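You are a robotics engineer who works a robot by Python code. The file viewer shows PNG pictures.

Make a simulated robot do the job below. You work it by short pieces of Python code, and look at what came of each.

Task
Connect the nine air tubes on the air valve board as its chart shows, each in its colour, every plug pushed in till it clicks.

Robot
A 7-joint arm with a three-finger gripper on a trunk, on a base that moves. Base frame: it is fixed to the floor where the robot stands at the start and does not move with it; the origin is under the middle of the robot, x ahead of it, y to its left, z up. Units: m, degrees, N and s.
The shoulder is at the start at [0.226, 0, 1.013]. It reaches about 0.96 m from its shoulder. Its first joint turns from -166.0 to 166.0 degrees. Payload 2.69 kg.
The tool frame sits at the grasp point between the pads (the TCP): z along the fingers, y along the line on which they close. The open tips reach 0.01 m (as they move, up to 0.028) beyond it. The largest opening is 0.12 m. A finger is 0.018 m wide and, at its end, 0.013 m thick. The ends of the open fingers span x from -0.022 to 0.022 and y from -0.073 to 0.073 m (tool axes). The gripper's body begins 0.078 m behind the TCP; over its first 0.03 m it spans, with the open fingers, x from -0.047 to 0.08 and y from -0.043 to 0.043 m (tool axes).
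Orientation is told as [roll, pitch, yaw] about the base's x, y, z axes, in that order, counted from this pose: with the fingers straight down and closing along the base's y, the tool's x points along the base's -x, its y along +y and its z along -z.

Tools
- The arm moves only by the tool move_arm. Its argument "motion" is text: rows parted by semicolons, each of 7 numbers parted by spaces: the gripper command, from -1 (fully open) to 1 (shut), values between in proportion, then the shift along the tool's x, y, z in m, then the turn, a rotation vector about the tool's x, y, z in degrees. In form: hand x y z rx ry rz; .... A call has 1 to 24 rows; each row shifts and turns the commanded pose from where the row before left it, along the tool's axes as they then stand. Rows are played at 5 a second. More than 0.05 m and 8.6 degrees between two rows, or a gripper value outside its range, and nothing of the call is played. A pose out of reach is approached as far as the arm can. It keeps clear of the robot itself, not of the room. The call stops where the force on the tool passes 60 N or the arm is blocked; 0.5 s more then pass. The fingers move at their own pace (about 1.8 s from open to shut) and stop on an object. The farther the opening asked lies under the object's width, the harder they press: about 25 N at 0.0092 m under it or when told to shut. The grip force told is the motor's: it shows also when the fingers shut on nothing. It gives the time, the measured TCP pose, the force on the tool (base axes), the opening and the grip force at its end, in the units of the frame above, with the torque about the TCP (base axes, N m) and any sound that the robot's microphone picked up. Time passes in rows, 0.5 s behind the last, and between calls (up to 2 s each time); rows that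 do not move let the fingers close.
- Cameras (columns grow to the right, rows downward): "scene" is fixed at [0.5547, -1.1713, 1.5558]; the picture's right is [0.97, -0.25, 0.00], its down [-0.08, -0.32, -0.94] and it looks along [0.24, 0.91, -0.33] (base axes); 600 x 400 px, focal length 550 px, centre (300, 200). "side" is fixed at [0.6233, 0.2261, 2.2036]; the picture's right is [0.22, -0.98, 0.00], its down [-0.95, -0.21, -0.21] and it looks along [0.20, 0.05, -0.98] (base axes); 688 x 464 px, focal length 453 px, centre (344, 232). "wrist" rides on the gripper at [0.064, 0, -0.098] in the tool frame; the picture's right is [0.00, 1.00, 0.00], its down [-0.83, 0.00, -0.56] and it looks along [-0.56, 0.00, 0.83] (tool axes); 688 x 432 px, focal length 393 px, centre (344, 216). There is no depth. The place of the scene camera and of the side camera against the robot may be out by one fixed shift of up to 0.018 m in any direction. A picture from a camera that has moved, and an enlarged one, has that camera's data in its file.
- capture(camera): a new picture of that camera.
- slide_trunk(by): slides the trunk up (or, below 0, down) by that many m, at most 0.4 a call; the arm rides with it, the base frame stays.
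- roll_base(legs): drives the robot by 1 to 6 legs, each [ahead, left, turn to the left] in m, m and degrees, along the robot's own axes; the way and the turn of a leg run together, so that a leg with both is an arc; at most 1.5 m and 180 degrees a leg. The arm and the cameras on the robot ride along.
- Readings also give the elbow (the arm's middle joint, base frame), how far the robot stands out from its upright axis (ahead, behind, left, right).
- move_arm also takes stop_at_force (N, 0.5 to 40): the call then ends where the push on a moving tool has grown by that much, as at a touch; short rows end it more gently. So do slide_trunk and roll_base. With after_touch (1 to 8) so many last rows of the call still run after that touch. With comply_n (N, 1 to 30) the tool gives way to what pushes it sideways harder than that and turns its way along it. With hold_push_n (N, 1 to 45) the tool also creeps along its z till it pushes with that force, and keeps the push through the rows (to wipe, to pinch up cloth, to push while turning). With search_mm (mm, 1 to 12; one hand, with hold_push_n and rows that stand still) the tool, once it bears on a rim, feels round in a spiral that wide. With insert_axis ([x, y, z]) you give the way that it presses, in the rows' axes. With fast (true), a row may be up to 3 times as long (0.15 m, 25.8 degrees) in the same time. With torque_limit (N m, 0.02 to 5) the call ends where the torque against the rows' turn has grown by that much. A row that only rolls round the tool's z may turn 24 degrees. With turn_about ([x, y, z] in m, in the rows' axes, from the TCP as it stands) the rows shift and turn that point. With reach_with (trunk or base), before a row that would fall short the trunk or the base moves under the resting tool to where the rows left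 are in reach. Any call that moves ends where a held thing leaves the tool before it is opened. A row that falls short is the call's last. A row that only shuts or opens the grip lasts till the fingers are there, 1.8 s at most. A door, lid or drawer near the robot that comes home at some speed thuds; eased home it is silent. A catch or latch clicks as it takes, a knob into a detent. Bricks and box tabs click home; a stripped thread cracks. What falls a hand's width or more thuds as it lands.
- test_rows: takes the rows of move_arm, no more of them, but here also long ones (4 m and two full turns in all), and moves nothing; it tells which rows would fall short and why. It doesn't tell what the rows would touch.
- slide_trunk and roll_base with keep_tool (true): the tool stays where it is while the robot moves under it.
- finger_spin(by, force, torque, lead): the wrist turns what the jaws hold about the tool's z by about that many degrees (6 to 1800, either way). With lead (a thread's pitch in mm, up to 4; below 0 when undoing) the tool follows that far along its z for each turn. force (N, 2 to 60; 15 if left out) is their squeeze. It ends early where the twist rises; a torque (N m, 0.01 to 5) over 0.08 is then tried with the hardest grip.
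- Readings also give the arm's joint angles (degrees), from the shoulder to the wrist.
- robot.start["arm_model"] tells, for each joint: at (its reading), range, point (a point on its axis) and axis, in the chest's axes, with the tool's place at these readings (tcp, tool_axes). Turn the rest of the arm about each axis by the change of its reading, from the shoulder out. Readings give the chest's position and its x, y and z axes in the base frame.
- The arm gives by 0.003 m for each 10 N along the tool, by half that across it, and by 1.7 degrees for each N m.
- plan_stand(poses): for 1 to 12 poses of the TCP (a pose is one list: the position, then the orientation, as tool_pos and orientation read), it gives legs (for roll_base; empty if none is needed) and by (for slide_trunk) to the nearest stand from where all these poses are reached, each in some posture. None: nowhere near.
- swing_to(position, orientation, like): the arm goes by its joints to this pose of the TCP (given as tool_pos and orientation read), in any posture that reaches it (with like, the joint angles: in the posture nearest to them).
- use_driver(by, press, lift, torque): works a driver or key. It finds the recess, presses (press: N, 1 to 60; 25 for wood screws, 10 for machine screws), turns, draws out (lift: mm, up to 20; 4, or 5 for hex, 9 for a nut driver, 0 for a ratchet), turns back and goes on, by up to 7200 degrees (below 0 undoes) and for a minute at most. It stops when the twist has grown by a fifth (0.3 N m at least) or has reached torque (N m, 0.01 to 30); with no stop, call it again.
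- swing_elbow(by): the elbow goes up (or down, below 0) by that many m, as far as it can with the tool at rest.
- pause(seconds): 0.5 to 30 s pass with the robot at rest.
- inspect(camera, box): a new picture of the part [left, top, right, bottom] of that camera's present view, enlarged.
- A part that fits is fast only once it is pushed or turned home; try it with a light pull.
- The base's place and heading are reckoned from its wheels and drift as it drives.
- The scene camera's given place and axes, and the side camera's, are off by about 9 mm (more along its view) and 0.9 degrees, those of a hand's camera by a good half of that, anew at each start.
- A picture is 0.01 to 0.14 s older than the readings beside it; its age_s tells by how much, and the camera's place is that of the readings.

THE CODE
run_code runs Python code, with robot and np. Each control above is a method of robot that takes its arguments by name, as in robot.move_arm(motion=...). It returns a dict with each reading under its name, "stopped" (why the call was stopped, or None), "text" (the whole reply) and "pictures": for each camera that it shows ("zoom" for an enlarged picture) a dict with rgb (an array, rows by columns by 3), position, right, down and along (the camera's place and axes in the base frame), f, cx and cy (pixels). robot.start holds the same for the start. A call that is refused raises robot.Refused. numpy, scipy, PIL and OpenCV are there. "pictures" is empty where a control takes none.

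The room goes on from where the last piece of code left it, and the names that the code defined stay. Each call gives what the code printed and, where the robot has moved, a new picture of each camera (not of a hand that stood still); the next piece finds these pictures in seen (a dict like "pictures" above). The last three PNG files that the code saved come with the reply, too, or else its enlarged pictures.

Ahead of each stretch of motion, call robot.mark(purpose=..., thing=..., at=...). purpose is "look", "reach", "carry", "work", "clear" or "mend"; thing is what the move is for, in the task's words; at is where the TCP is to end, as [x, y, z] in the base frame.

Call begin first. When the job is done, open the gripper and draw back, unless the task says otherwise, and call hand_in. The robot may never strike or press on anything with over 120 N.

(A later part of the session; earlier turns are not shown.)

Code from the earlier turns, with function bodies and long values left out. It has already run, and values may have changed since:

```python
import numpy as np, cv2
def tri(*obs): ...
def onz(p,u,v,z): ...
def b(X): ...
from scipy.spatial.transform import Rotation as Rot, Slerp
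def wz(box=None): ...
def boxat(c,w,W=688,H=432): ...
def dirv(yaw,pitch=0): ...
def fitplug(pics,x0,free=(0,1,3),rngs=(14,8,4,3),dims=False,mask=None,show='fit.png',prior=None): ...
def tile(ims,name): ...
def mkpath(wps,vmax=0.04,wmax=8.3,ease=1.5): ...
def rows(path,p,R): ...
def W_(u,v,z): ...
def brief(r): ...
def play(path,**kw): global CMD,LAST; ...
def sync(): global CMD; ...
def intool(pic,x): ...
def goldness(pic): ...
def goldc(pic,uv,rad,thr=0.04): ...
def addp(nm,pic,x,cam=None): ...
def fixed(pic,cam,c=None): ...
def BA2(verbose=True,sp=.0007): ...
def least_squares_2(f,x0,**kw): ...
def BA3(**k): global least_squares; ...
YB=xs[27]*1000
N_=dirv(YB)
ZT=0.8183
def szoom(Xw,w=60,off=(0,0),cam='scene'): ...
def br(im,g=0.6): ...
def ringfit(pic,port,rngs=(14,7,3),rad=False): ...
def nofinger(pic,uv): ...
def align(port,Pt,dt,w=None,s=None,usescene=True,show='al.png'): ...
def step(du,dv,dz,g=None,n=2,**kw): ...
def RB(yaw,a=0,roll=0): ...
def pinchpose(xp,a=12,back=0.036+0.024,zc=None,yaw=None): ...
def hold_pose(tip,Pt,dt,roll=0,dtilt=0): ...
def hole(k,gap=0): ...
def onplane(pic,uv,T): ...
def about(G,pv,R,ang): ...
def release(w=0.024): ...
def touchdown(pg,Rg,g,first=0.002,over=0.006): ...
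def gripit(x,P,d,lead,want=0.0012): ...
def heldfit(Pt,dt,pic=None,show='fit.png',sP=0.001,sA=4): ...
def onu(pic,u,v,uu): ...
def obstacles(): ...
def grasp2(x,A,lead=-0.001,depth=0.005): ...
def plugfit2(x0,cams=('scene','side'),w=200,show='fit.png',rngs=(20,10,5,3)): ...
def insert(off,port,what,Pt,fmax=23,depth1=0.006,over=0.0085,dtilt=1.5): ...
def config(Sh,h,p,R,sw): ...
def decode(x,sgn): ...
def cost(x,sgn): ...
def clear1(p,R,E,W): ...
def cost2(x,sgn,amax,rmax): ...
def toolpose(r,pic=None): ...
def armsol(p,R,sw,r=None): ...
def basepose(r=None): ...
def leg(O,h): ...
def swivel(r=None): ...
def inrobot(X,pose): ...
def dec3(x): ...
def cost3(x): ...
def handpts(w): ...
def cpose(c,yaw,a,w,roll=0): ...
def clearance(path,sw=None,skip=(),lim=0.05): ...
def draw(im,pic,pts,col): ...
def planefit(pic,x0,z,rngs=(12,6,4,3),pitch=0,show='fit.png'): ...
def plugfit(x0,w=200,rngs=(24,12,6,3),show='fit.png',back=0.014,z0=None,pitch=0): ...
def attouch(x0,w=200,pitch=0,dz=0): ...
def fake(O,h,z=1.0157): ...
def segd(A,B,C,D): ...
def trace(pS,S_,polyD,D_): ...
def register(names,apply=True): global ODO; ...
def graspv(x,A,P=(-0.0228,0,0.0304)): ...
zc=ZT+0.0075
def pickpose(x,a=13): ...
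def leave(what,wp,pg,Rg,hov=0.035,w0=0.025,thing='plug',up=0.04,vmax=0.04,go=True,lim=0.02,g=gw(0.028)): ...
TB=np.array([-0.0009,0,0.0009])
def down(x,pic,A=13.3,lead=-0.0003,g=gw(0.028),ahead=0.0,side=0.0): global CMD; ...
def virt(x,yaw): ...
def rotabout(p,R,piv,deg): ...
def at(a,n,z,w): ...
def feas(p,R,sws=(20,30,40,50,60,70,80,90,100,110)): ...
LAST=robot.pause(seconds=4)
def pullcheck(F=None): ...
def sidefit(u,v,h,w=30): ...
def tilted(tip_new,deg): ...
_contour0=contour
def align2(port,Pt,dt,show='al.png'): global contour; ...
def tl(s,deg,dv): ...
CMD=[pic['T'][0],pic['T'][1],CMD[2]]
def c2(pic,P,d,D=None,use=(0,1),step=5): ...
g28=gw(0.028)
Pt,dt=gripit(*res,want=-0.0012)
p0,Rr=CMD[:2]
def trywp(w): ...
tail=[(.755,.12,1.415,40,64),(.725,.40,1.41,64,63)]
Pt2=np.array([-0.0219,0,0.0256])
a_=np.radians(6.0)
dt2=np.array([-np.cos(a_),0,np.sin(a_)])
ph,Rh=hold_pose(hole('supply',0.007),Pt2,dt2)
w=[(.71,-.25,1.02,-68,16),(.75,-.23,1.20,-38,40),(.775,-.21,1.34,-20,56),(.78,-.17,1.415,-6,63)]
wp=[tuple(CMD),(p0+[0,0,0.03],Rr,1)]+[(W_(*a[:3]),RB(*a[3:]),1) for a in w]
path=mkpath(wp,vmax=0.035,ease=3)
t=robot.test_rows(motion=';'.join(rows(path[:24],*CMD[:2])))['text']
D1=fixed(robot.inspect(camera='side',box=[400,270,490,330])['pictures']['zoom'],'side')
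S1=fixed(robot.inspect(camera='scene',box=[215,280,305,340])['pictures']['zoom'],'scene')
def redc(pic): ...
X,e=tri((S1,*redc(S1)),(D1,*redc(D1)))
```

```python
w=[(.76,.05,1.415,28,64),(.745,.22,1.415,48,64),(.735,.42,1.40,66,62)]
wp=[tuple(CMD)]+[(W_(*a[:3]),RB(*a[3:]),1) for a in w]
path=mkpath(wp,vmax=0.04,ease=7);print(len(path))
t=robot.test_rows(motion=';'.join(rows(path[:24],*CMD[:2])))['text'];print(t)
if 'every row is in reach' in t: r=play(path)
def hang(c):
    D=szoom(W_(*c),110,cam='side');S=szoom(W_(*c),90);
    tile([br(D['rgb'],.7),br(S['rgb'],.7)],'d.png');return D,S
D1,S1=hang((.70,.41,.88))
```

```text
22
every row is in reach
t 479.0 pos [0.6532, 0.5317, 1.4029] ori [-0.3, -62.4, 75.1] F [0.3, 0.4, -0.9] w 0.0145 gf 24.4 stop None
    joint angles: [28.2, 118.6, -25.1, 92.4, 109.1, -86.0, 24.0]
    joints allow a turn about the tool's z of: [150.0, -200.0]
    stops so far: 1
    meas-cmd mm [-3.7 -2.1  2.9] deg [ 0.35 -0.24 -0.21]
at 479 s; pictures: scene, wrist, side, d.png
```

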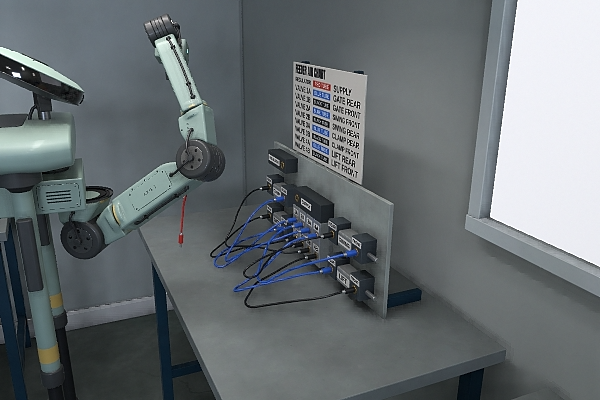

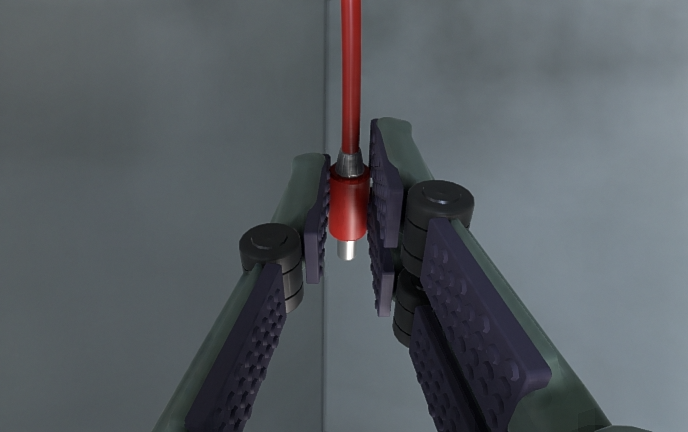

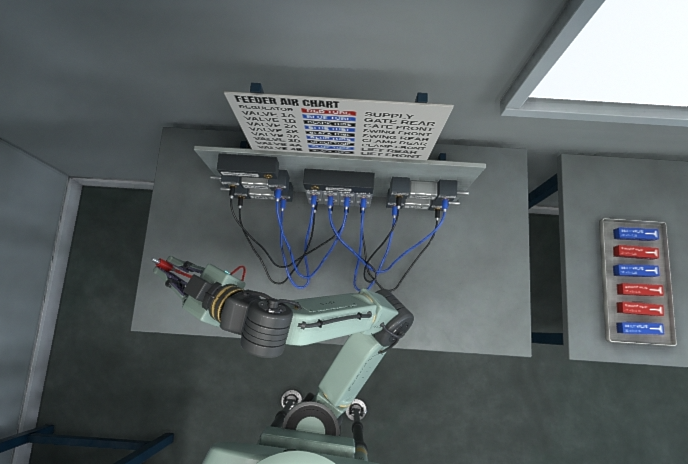

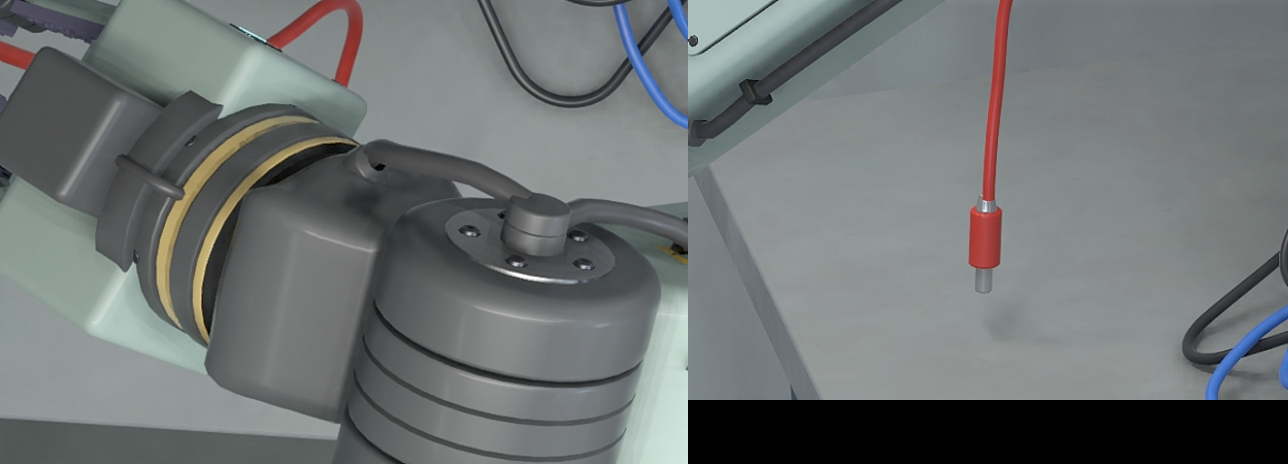

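```python
w=[(.735,.415,1.365,65,60),(.735,.335,1.315,56,54),(.755,.25,1.235,42,42),(.84,.205,1.125,17,22),(.91,.213,1.065,4,10)]
wp=[tuple(CMD)]+[(W_(*a[:3]),RB(*a[3:]),1) for a in w]
for a in wp: print(feas(a[0],a[1]))
path=mkpath(wp,vmax=0.03,ease=3);print(len(path));clearance(path,sw=85)
t=robot.test_rows(motion=';'.join(rows(path[:24],*CMD[:2])))['text'];print(t)
if 'every row is in reach' in t:
    r=play(path)
    D1=szoom(W_(.74,.36,.86),130,cam='side');S1=szoom(W_(.74,.36,.88),130);tile([br(D1['rgb'],.7),br(S1['rgb'],.7)],'d.png')
    Ph,dh,_=heldfit(Pt2,dt2)
```

```text
[30, 40, 50, 60]
[30, 40, 50, 60, 70]
[40, 50, 60, 70, 80]
[50, 60, 70, 80, 90]
[80, 90, 100]
[80, 90, 100]
20
clear {}
q min [  42.  107.  -62.   93.  104. -108.   16.] max [ 72. 126. -30. 114. 131. -71.  52.]
every row is in reach
t 485.8 pos [0.8613, 0.3564, 1.0667] ori [-0.2, -10.4, 13.0] F [0.6, 0.1, 0.5] w 0.0136 gf 25.0 stop None
    joint angles: [44.1, 110.3, -64.5, 97.0, 106.2, -104.9, 51.7]
    joints allow a turn about the tool's z of: [120.0, -220.0]
    stops so far: 1
    meas-cmd mm [-1.  -0.5  1.7] deg [-0.1  -0.43 -0.08]
held: P [-0.022  -0.0002  0.0256] d [-0.9947 -0.0022  0.1023] tilt 5.9 rear [ 0.0059 -0.0001  0.0227] fit 0.52 0.89
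at 486 s; pictures: scene, wrist, side, d.png, fit.png
```

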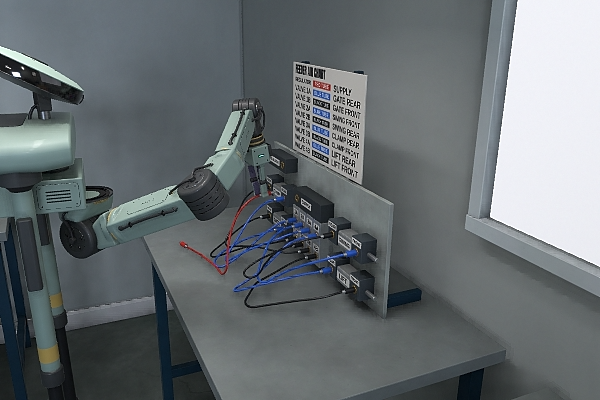

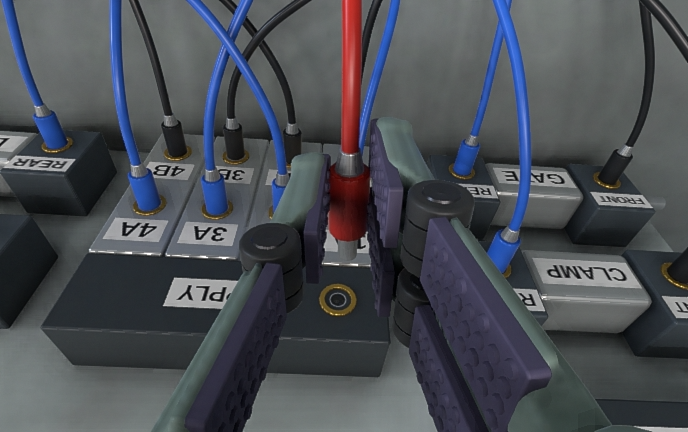

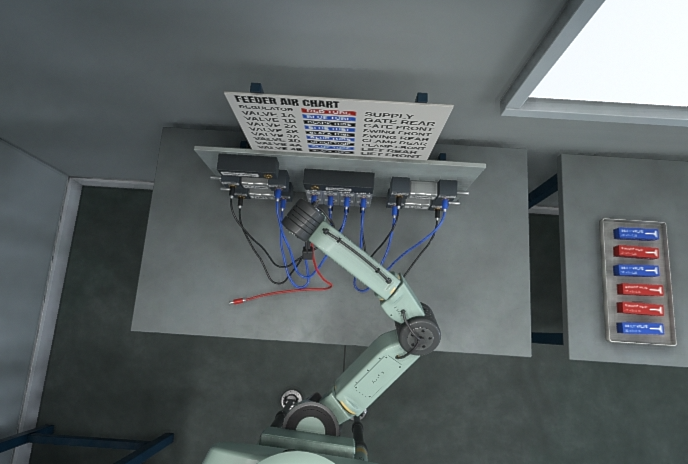

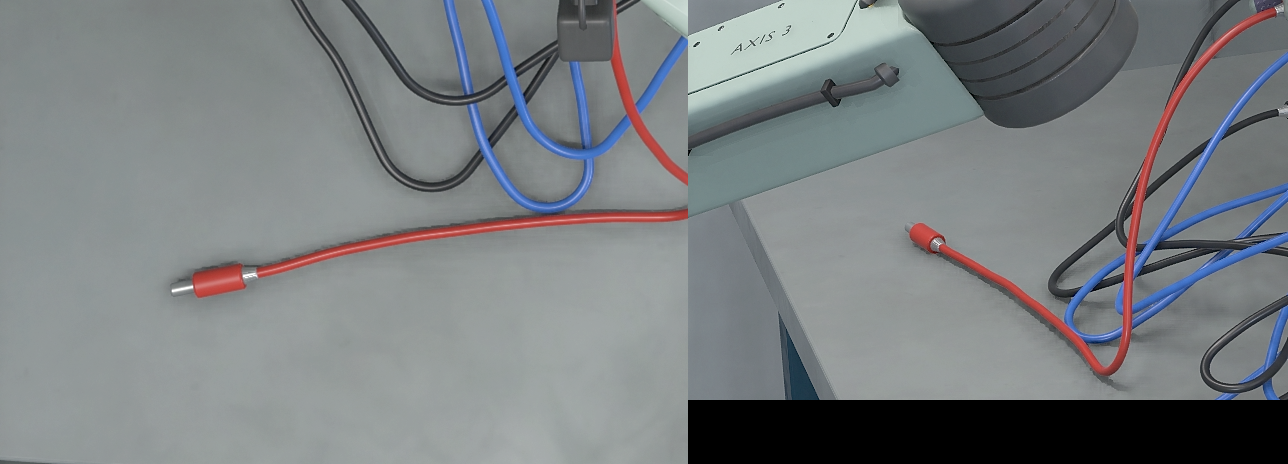

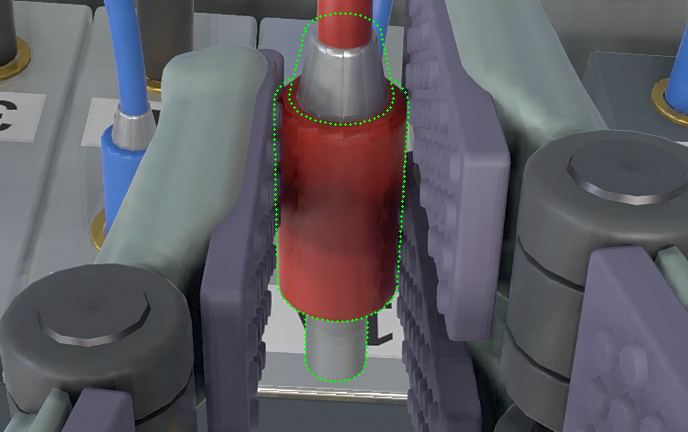

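```python
Pt2=np.array([-0.0214,0,0.0248]);a_=np.radians(5.8);dt2=np.array([-np.cos(a_),0,np.sin(a_)])
ph,Rh=hold_pose(hole('supply',0.007),Pt2,dt2)
path=mkpath([tuple(CMD),(ph-0.025*N_+[0,0,0.003],Rh,1),(ph,Rh,1)],vmax=0.02,ease=2.5)
clearance(path,lim=0.03)
r=play(path)
off,x,Pn,dn=align('supply',Pt2,dt2)
```

```text
clear {'fing': (0.02, 'valve', 6)}
q min [  34.  109.  -72.   80.  102. -106.   47.] max [  44.  110.  -65.   96.  106. -105.   52.]
t 487.6 pos [0.9286, 0.3705, 1.0433] ori [0.2, -6.3, 9.4] F [0.1, 0.3, -0.8] w 0.0136 gf 24.6 stop None
    joint angles: [34.8, 109.2, -72.2, 80.8, 102.5, -105.4, 46.6]
    joints allow a turn about the tool's z of: [130.0, -220.0]
    stops so far: 1
    meas-cmd mm [-1.8 -0.9  3.5] deg [ 0.28 -0.46  0.37]
 ring off mm [ 0.74 -0.12] 74 0.75
 ring off mm [-0.39  0.14] 93 0.48
tip - hole mm (in,left,up) [-7.95 -0.27  2.45] yaw 0.3 pitch 1.4 fit 0.42 0.94 | held [-0.0227 -0.0002  0.0264] [-0.9963 -0.0025  0.0859]
at 488 s; pictures: scene, wrist, side, al.png
```

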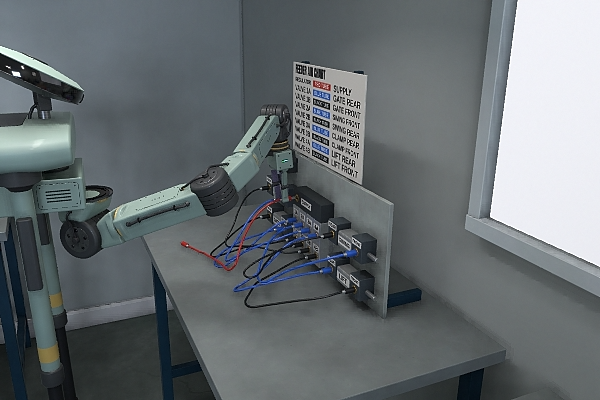

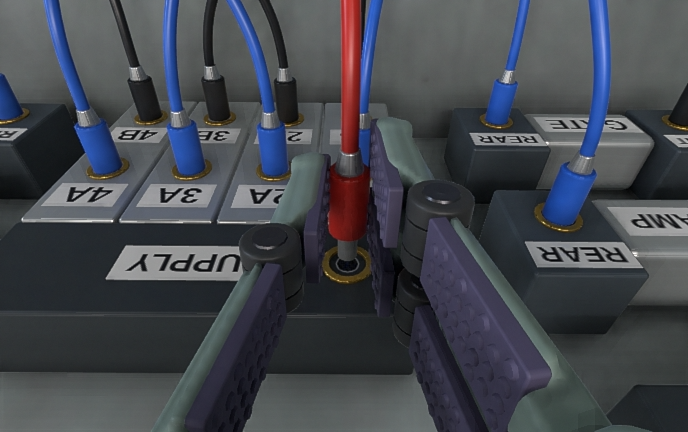

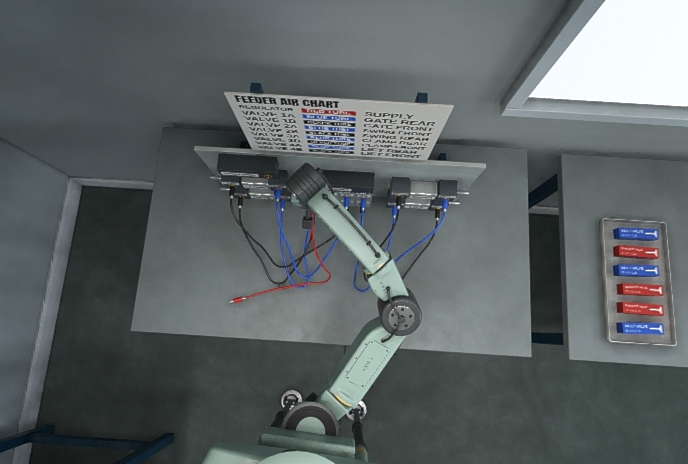

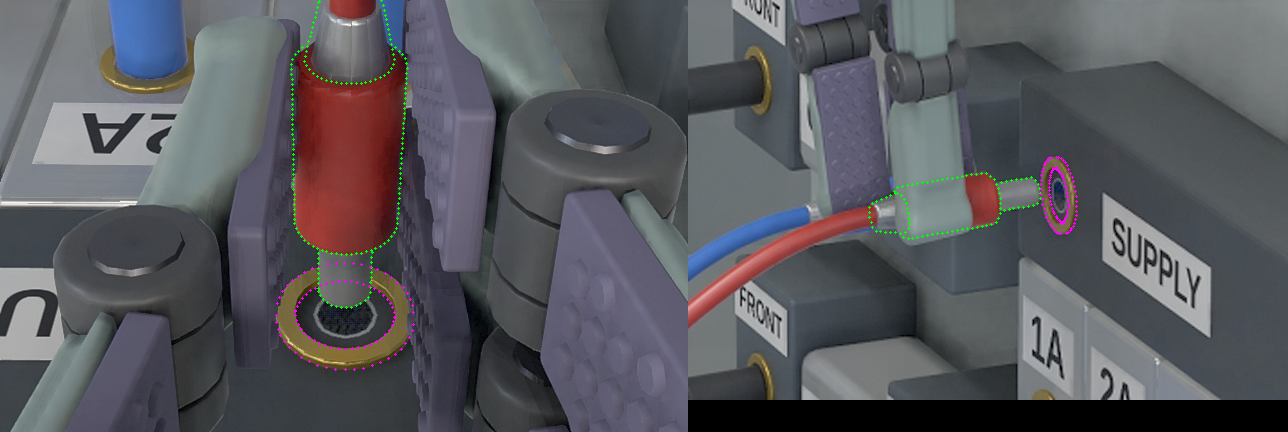

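```python
def closer(off,Pn,dn,gap=0.0035,deg=0):
    sync();p0,Rr=CMD[:2];Q=Pn+0.014*dn;tip=p0+Rr@Q;t1=tip-W_(off[0]+gap,off[1],off[2])
    R2=Rot.from_rotvec(-np.radians(deg)*Rr[:,1]).as_matrix()@Rr
    return play(mkpath([tuple(CMD),(t1-R2@Q,R2,1)],vmax=0.003,ease=1))
r=closer(off,Pn,dn,deg=-1.0)
off,x,Pn,dn=align('supply',Pn,dn)
```

```text
t 488.6 pos [0.9326, 0.3725, 1.0405] ori [0.1, -5.2, 9.4] F [-0.2, -0.2, -0.8] w 0.0136 gf 25.0 stop None
    joint angles: [33.5, 109.1, -72.8, 78.6, 102.5, -106.1, 45.7]
    joints allow a turn about the tool's z of: [130.0, -220.0]
    stops so far: 1
    meas-cmd mm [ 0.1  0.1 -0.8] deg [-0.05  0.11 -0.09]
 ring off mm [ 0.6  -0.23] 66 0.82
 ring off mm [-0.41  0.14] 82 0.25
tip - hole mm (in,left,up) [-3.69  1.02 -0.28] yaw 0.2 pitch 0.0 fit 0.03 0.95 | held [-0.0223 -0.0002  0.0259] [-0.9959 -0.0046  0.09  ]
at 489 s; pictures: scene, wrist, side, al.png
```

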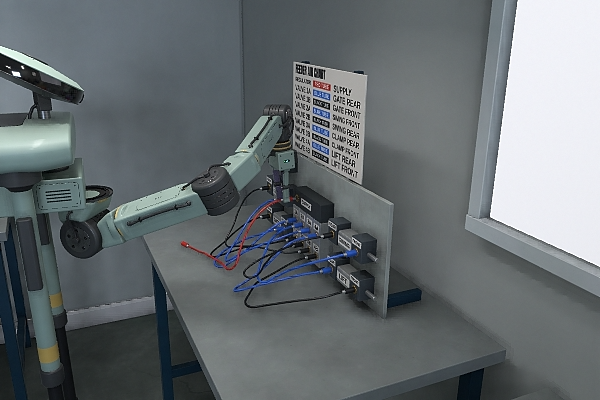

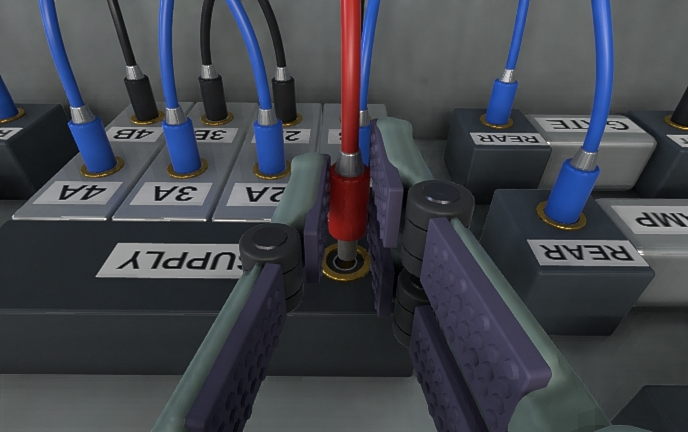

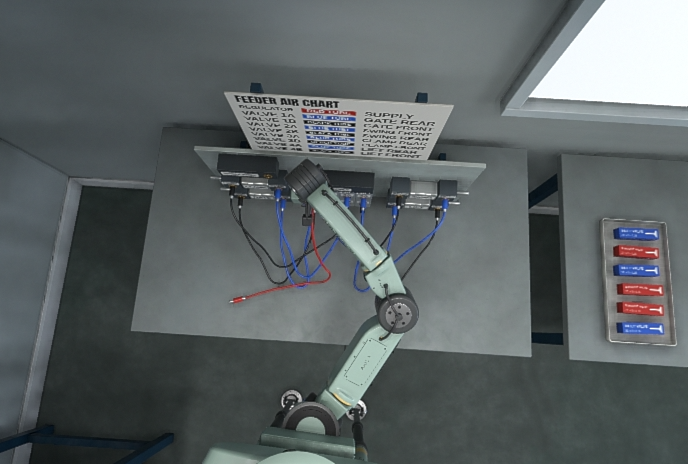

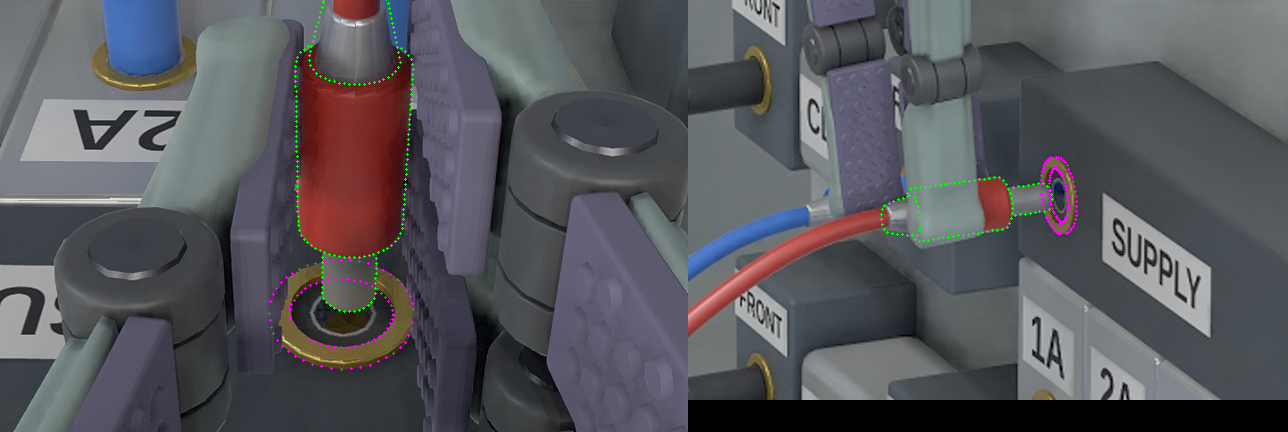

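```python
r,ok=insert(off,'supply','red tube into SUPPLY',Pn)
print(ok)
if ok: pullcheck()
```

```text
t 490.3 pos [0.9418, 0.3733, 1.043] ori [0.1, -5.0, 9.4] F [-5.2, -0.9, -1.3] w 0.0136 gf 25.3 stop None
    joint angles: [32.2, 109.0, -73.3, 76.0, 101.9, -106.5, 44.2]
    joints allow a turn about the tool's z of: [130.0, -210.0]
    stops so far: 1
    meas-cmd mm [-0.6 -0.6  2.2] deg [-0.02  0.18 -0.06]
t 492.3 pos [0.951, 0.3747, 1.0422] ori [0.2, -5.2, 9.5] F [-23.4, -5.1, -0.6] w 0.0144 gf 24.7 stop None
    joint angles: [30.9, 109.7, -74.7, 73.1, 101.9, -105.8, 42.4]
    joints allow a turn about the tool's z of: [130.0, -210.0]
    heard: snap
    stops so far: 1
    meas-cmd mm [-7.1 -1.7  2. ] deg [-0.14  1.48  0.05]
went [0.0159 0.0023 0.0017] gap was 0.003692353949497612 torque [-0.09, 0.53, 0.0]
True
t 493.4 pos [0.9501, 0.3737, 1.039] ori [0.4, -6.9, 9.2] F [8.9, 1.5, 0.3] w 0.0144 gf 24.7 stop None
    mean force: [8.78, 1.79, 0.09]
    joint angles: [32.5, 109.5, -73.7, 76.1, 101.2, -104.5, 44.0]
    joints allow a turn about the tool's z of: [130.0, -210.0]
    stops so far: 1
    meas-cmd mm [ 4.1 -0.7 -1.2] deg [ 0.34 -0.17 -0.22]
at 493 s; pictures: scene, wrist, side
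```

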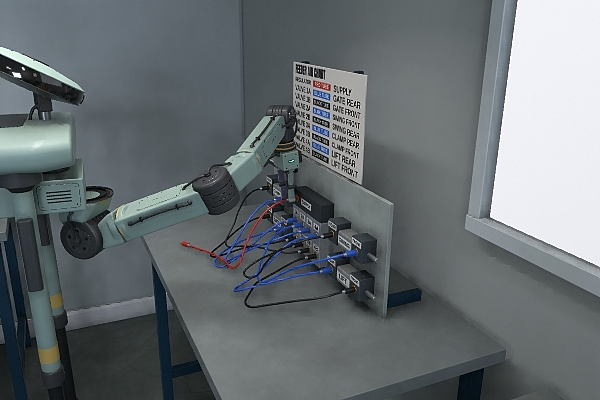

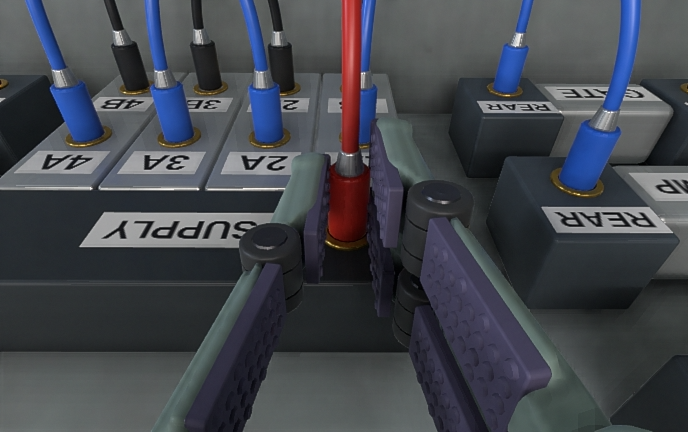

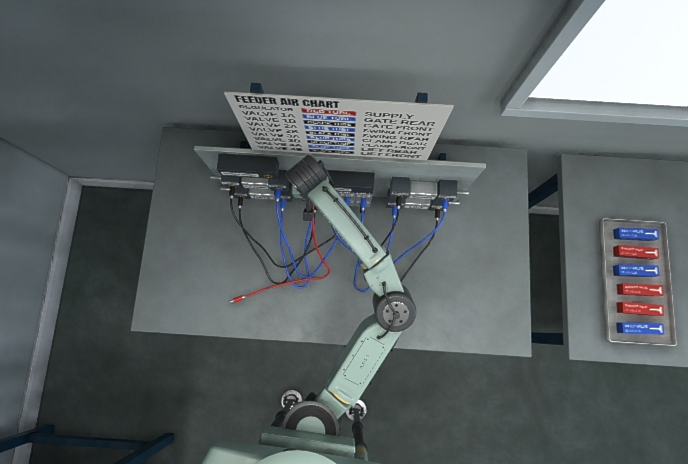

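```python
D1=fixed(robot.inspect(camera='side',box=[215,280,275,320])['pictures']['zoom'],'side')
S1=fixed(robot.inspect(camera='scene',box=[170,225,230,265])['pictures']['zoom'],'scene')
c=redc(D1);Xc=onz(D1,*c,zc);print(b(Xc))
x0=[*(Xc+0.014*dirv(108+YB)),108+YB,0]
x,e,g=fitplug([D1],x0,free=(0,1,3),rngs=(20,12,6,3),show='t.png');print(b(x[:3]),x[3]-YB,e,g)
x2,e,g=fitplug([D1,S1],x[:5],free=(0,1,2,3,4),rngs=(10,6,3),show='fit.png');print(b(x2[:3]),x2[3]-YB,x2[4],e,g)
xr=x[:5].copy()
print(robot.start['arm_model'])
sync()
for A in (6,9,11,13):
    a_=np.radians(A);ph,Rh=hold_pose(hole('reg',0.007),np.array([-0.0215,0,0.025]),np.array([-np.cos(a_),0,np.sin(a_)]))
    pa=[(CMD[0]-0.04*N_+[0,0,0.06],CMD[1],1),(ph-0.03*N_,Rh,1),(ph,Rh,1),(ph+0.03*N_,Rh,1)]
    print(A,armsol(ph+0.028*N_,Rh,92)[0].round(0),robot.test_rows(motion=';'.join(rows(pa,*CMD[:2])))['text'])
```

```text
[0.7185 0.438  0.8258]
[0.7135 0.4495 0.8258] 113.59036482283827 0.44801239988929886 0.9367088607594937
[0.7134 0.4494 0.8261] 113.97077921462261 0.3784554417590392 0.6654669374094133 0.8372093023255814
{'at': [114.55, 103.42, -65.86, 107.14, 110.9, -108.12, -1.11], 'range': [[-164.0, 164.0], [-66.0, 124.0], [-147.0, 147.0], [2.0, 147.0], [-164.0, 164.0], [-115.0, 115.0], [-172.0, 172.0]], 'point': [[0.1, 0.0, 0.1], [0.1, 0.0, 0.0], [0.0563, -0.0956, 0.0251], [-0.0148, -0.3288, 0.0976], [0.09, -0.3639, 0.1455], [0.3226, -0.3686, 0.2218], [0.3226, -0.3686, 0.1518]], 'axis': [[0.0, 0.0, -1.0], [-0.9096, 0.4156, 0.0], [-0.4042, -0.8847, 0.2321], [-0.2839, 0.3626, 0.8876], [0.95, -0.0191, 0.3117], [-0.0202, -0.9998, 0.0001], [0.0007, -0.0001, -1.0]], 'slides': [False, False, False, False, False, False, False], 'tcp': [0.3227, -0.3686, -0.0136], 'tool_axes': [[-1.0, 0.0008, -0.0007], [0.0008, 1.0, -0.0001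], [0.0007, -0.0001, -1.0]]}
6 [  10.  117.  -77.   53.  101. -111.   44.] every row is in reach
9 [  13.  117.  -76.   58.  100. -109.   46.] every row is in reach
11 [  14.  117.  -75.   61.   99. -108.   48.] every row is in reach
13 [  16.  116.  -74.   65.   98. -106.   49.] every row is in reach
at 494 s; pictures: scene, wrist, side, t.png, fit.png
```

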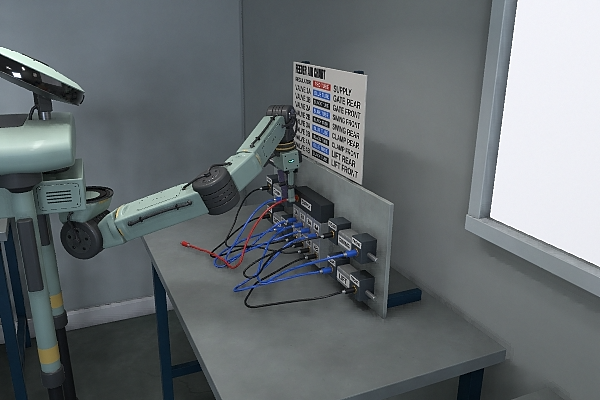

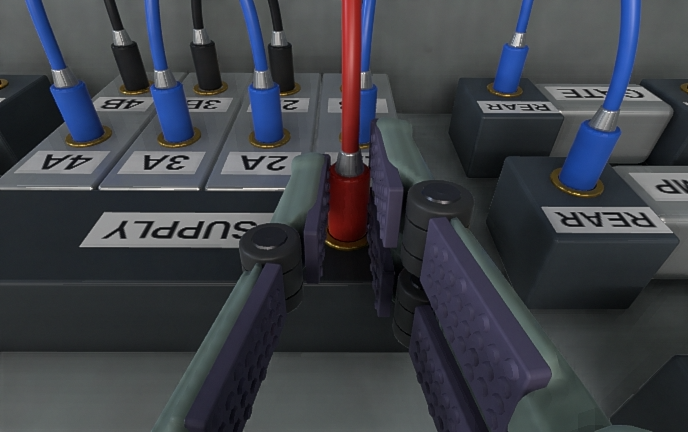

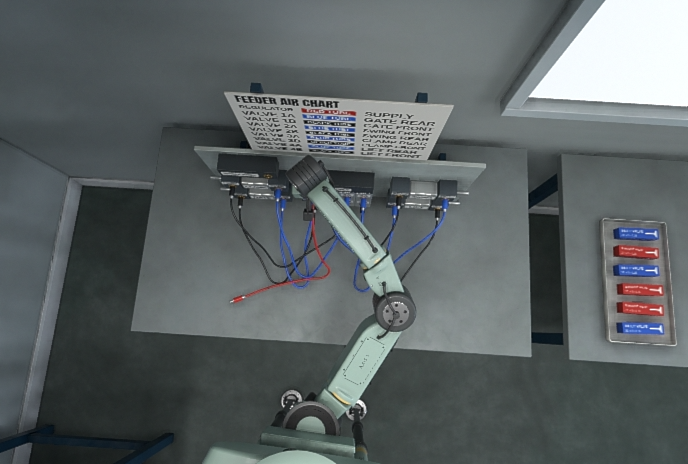

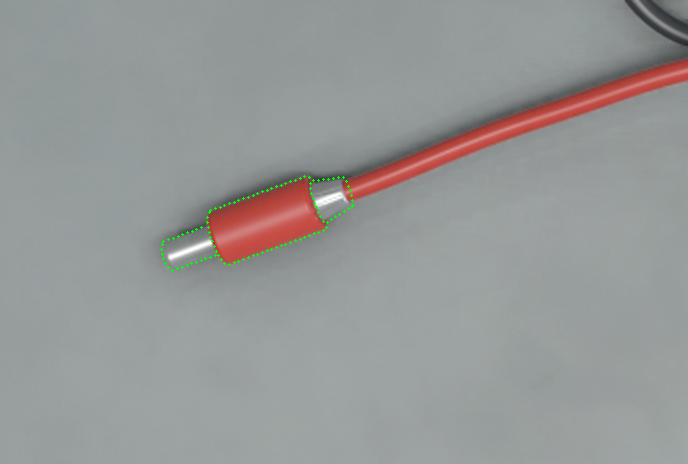

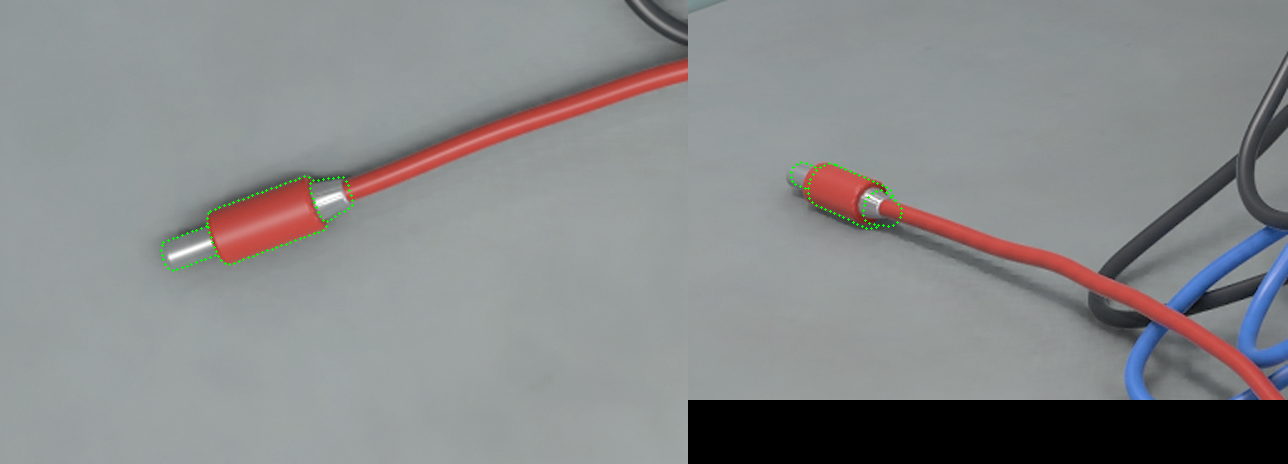

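```python
x=xr.copy();x[4]=-1;pg,Rg,P,d,_=grasp2(x,8.5,lead=-0.0012);print(feas(pg,Rg))
wp=[(W_(.91,.26,1.095),RB(20,13),g28),(W_(.79,.38,1.06),RB(72,11),g28),(W_(.728,.425,.95),RB(108,8),g28)]
path=leave('red tube in SUPPLY',wp,pg,Rg,thing='free plug of the red tube')
x,pic=plugfit(x)
contour=c2
try: xd,e,g_=fitplug([pic],x,free=(0,1,2,3,4),rngs=(8,5,3),mask=nofinger,show='fit2.png',prior=lambda z:[(z[2]-0.8268)/0.00003]);print('pitch',xd[4],b(xd[:3]),round(e,2),round(g_,2))
finally: contour=_contour0
```

```text
grasp: hand tilt 7.5 P [-0.021   0.      0.0271] overlap 2.7 tip over table mm 0.5 touch True
[70, 80, 90, 100, 110]
t 494.5 pos [0.9494, 0.3756, 1.0404] ori [0.4, -6.8, 9.2] F [0.1, -0.5, -0.1] w 0.0252 gf 0.0 stop None
    mean force: [0.23, 0.53, -0.63]
    joint angles: [32.3, 109.4, -73.7, 75.8, 101.2, -104.7, 43.9]
    joints allow a turn about the tool's z of: [130.0, -210.0]
    stops so far: 1
    meas-cmd mm [-0.6  1.   1.2] deg [ 0.01  0.06 -0.11]
clear {'fing': (0.002, 'valve', 0)}
q min [  23.   94.  -81.   75.  101. -107.  -15.] max [ 39. 113. -60. 125. 117. -88.  44.]
t 498.5 pos [0.6405, 0.5396, 0.8865] ori [0.4, -7.7, 122.5] F [0.2, 0.5, 0.3] w 0.028 gf 0.2 stop None
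    joint angles: [21.6, 92.4, -74.1, 123.6, 103.2, -94.4, -13.4]
    joints allow a turn about the tool's z of: [190.0, -160.0]
    stops so far: 1
    meas-cmd mm [-3.7  0.5  1.5] deg [-0.04  0.44 -0.09]
plug [0.7134 0.4483 0.8268] yaw 114.0 moved mm [ 0.1 -1.2  1. ] fit 0.52 0.88 edge 2.29
pitch -3.130846634636381 [0.7136 0.4479 0.8268] 0.45 0.84
at 498 s; pictures: scene, wrist, side, fit.png, fit2.png
```

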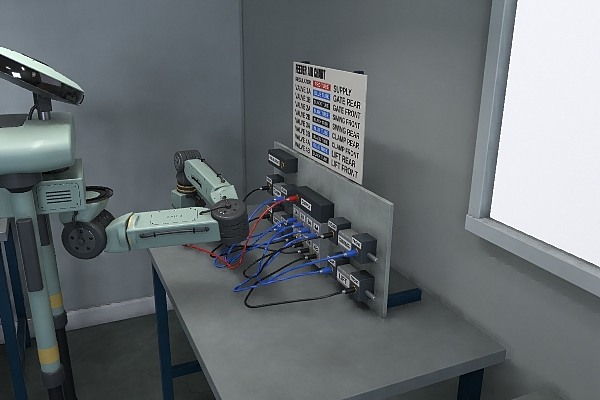

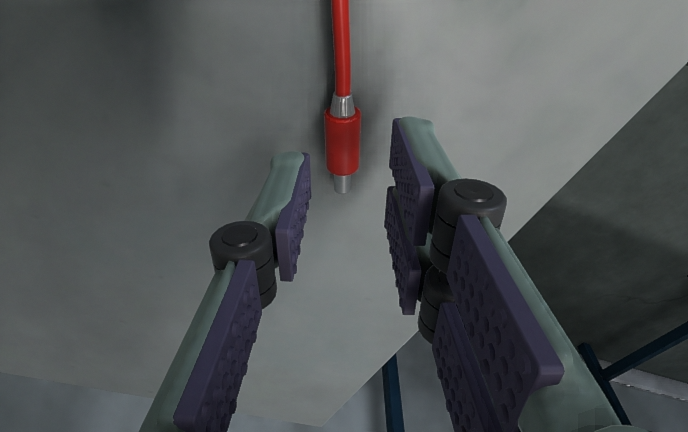

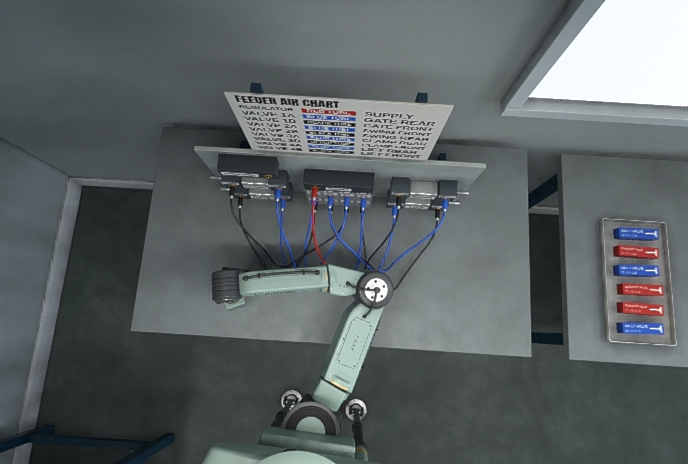

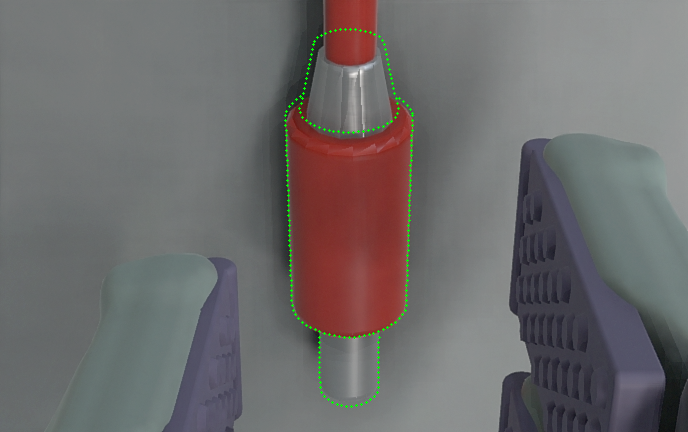

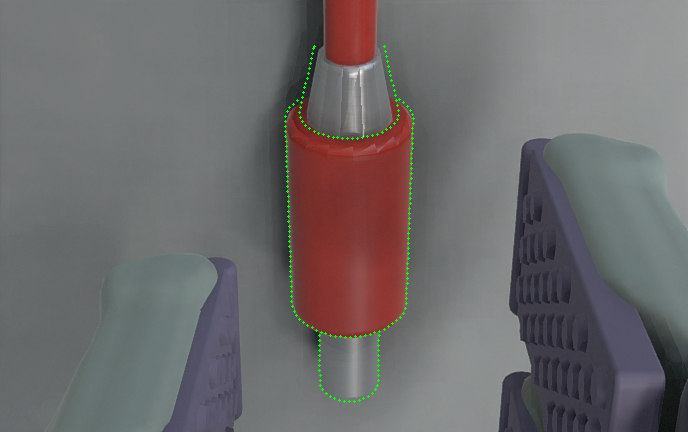

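```python
print({k:v for k,v in LAST.items() if 'elbow' in k})
x=xd[:5].copy();xx=x.copy();xx[2]=ZT+0.0075
pg,Rg,_,_,_=grasp2(xx,9.0,lead=-0.0008)
s_=armsol(pg,Rg,swivel());print(b(s_[1]))
CMD=[pic['T'][0],pic['T'][1],CMD[2]]
if s_[1][2]>1.0:
    r=touchdown(pg,Rg,g28,first=0.003)
    res=attouch(x,pitch=-3)
    w=wz(boxat((350,205),200));contour=c2
    try: xc,e,g_=fitplug([w],res[0],free=(0,1,2,3,4),rngs=(8,5,3),mask=nofinger,show='fit2.png');print('vis',intool(w,xc),xc[4],round(e,2),round(g_,2))
    finally: contour=_contour0
```

```text
{'elbow': [0.7356, 0.168, 1.04]}
grasp: hand tilt 5.9 P [-0.0216  0.      0.026 ] overlap 2.1 tip over table mm 0.5 touch True
[0.7599 0.0487 1.0206]
t 499.5 pos [0.6437, 0.5355, 0.8558] ori [-0.1, -5.7, 122.9] F [0.0, -0.2, -0.6] w 0.028 gf 0.1 stop None
    joint angles: [21.8, 90.8, -78.1, 124.9, 98.7, -93.6, -13.8]
    joints allow a turn about the tool's z of: [190.0, -160.0]
    stops so far: 1
    meas-cmd mm [-0.8 -2.3  1.9] deg [-0.09 -0.18 -0.07]
t 501.4 pos [0.6441, 0.5366, 0.8504] ori [-0.1, -5.7, 122.9] F [-0.6, 0.0, 0.1] w 0.028 gf 0.2 stop stopped in row 7: the force on the tool changed by as much as was asked; the commanded pose now lies on the row's line, as far along as the tool got
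    joint angles: [21.7, 90.4, -78.7, 124.9, 98.0, -93.4, -13.7]
    joints allow a turn about the tool's z of: [190.0, -160.0]
    stops so far: 1
    stopped in row 7: the force on the tool changed by as much as was asked; the commanded pose now lies on the row's line, as far along as the tool got
plug [0.7137 0.4471 0.8269] yaw 113.9 moved mm [ 0.2 -0.8  0.1] fit 0.46 0.87 edge 2.17
table at 0.8194 in tool [-0.0215 -0.0003  0.0254] [-0.9884 -0.0028  0.1515] lead mm -0.94 rear overlap 2.16
vis (array([-0.0217, -0.0003,  0.0257]), array([-0.9885, -0.0027,  0.1514])) -2.989873567573623 0.47 0.82
at 501 s; pictures: scene, wrist, side, fit.png, fit2.png
```

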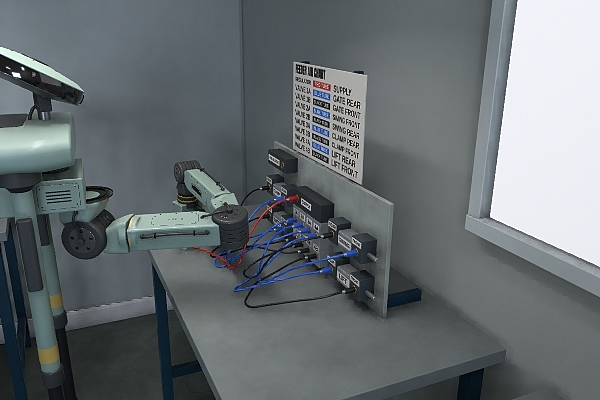

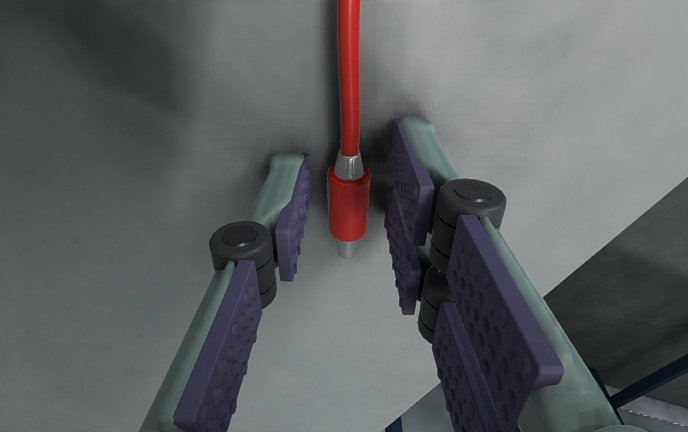

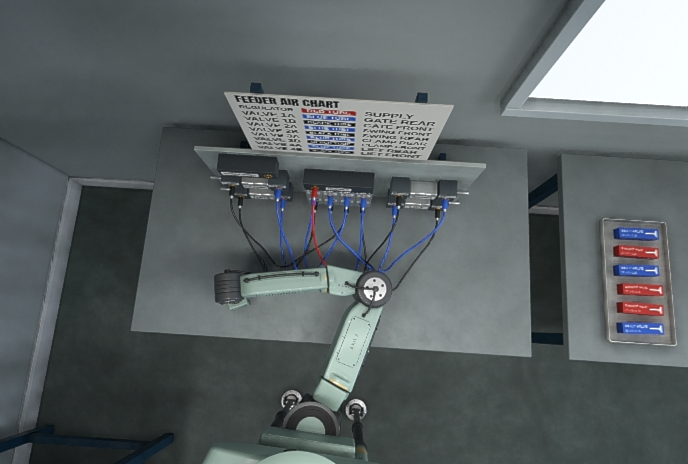

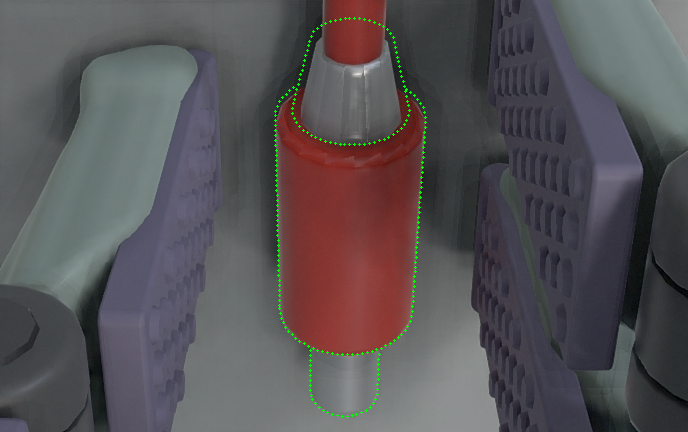

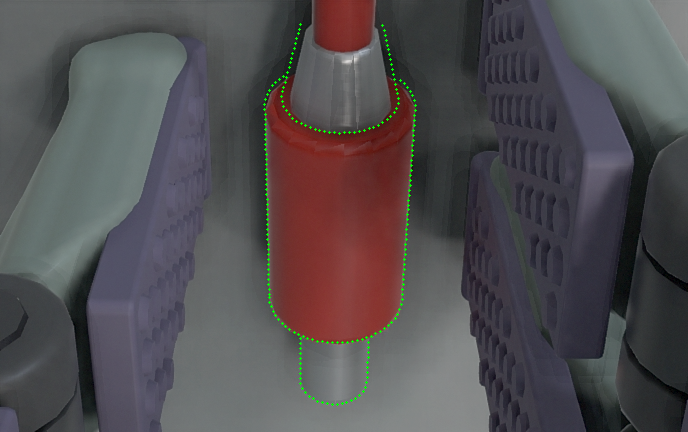

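```python
Pt,dt=gripit(*res,want=-0.0012);print(Pt,dt)
Ph,dh,_=heldfit(Pt,dt)
Pt2=Pt+0.4*TB;dt2=dt
ph,Rh=hold_pose(hole('reg',0.007),Pt2,dt2);print(b(ph))
robot.mark(purpose='carry',thing='red tube to REGULATOR',at=list(map(float,ph)))
p0,Rr=CMD[:2]
path=mkpath([tuple(CMD),(p0+[0,0,0.03],Rr,1),(W_(.745,.425,.98),RB(92,9),1),(W_(.815,.395,1.08),RB(48,13),1),(W_(.895,.345,1.115),RB(11,11),1),(ph-0.025*N_,Rh,1),(ph,Rh,1)],vmax=0.03,ease=2.5)
clearance(path,lim=0.03)
t=robot.test_rows(motion=';'.join(rows(path[:24],*CMD[:2])))['text'];print(t,len(path))
if 'every row is in reach' in t and LAST['gripper_opening' if 'gripper_opening' in LAST else [k for k in LAST if 'open' in k or 'width' in k][0]]>0.012:
    r=play(path)
    off,x,Pn,dn=align('reg',Pt2,dt2)
```

```text
t 502.1 pos [0.6441, 0.5366, 0.8504] ori [-0.1, -5.7, 122.9] F [-0.2, -0.3, -0.1] w 0.0146 gf 24.7 stop None
    mean force: [0.23, -0.05, 0.28]
    joint angles: [21.7, 90.4, -78.7, 125.0, 98.0, -93.4, -13.7]
    joints allow a turn about the tool's z of: [190.0, -160.0]
    stops so far: 1
    meas-cmd mm [-0.2 -0.3  0.4] deg [-0.05  0.04 -0.22]
[-0.0215  0.      0.0254] [-0.9885  0.      0.1515]
held: P [-0.0217 -0.0002  0.0254] d [-0.988  -0.0096  0.1544] tilt 8.9 rear [0.006  0.0001 0.0211] fit 0.49 0.83
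[0.9779 0.3333 1.1156]
clear {'fing': (0.021, 'reg', 19)}
q min [  16.   91.  -78.   66.   97. -114.  -14.] max [ 25. 113. -58. 125. 111. -94.  57.]
every row is in reach 20
t 506.5 pos [0.9094, 0.4848, 1.1161] ori [0.0, -8.6, 8.9] F [0.1, 0.2, 0.3] w 0.0146 gf 24.9 stop None
    joint angles: [17.3, 117.8, -74.4, 66.6, 104.0, -108.7, 51.5]
    joints allow a turn about the tool's z of: [120.0, -220.0]
    stops so far: 1
    meas-cmd mm [-1.  -1.5  0.5] deg [-0.02  0.11 -0.15]
 ring off mm [ 0.9 -0.8] 65 0.85
 ring off mm [-0.64  0.42] 92 0.03
tip - hole mm (in,left,up) [-7.37 -2.13  0.1 ] yaw 0.2 pitch 0.1 fit 0.43 0.94 | held [-0.0228 -0.0001  0.0268] [-0.9888  0.0048  0.149 ]
at 506 s; pictures: scene, wrist, side, fit.png, al.png
```

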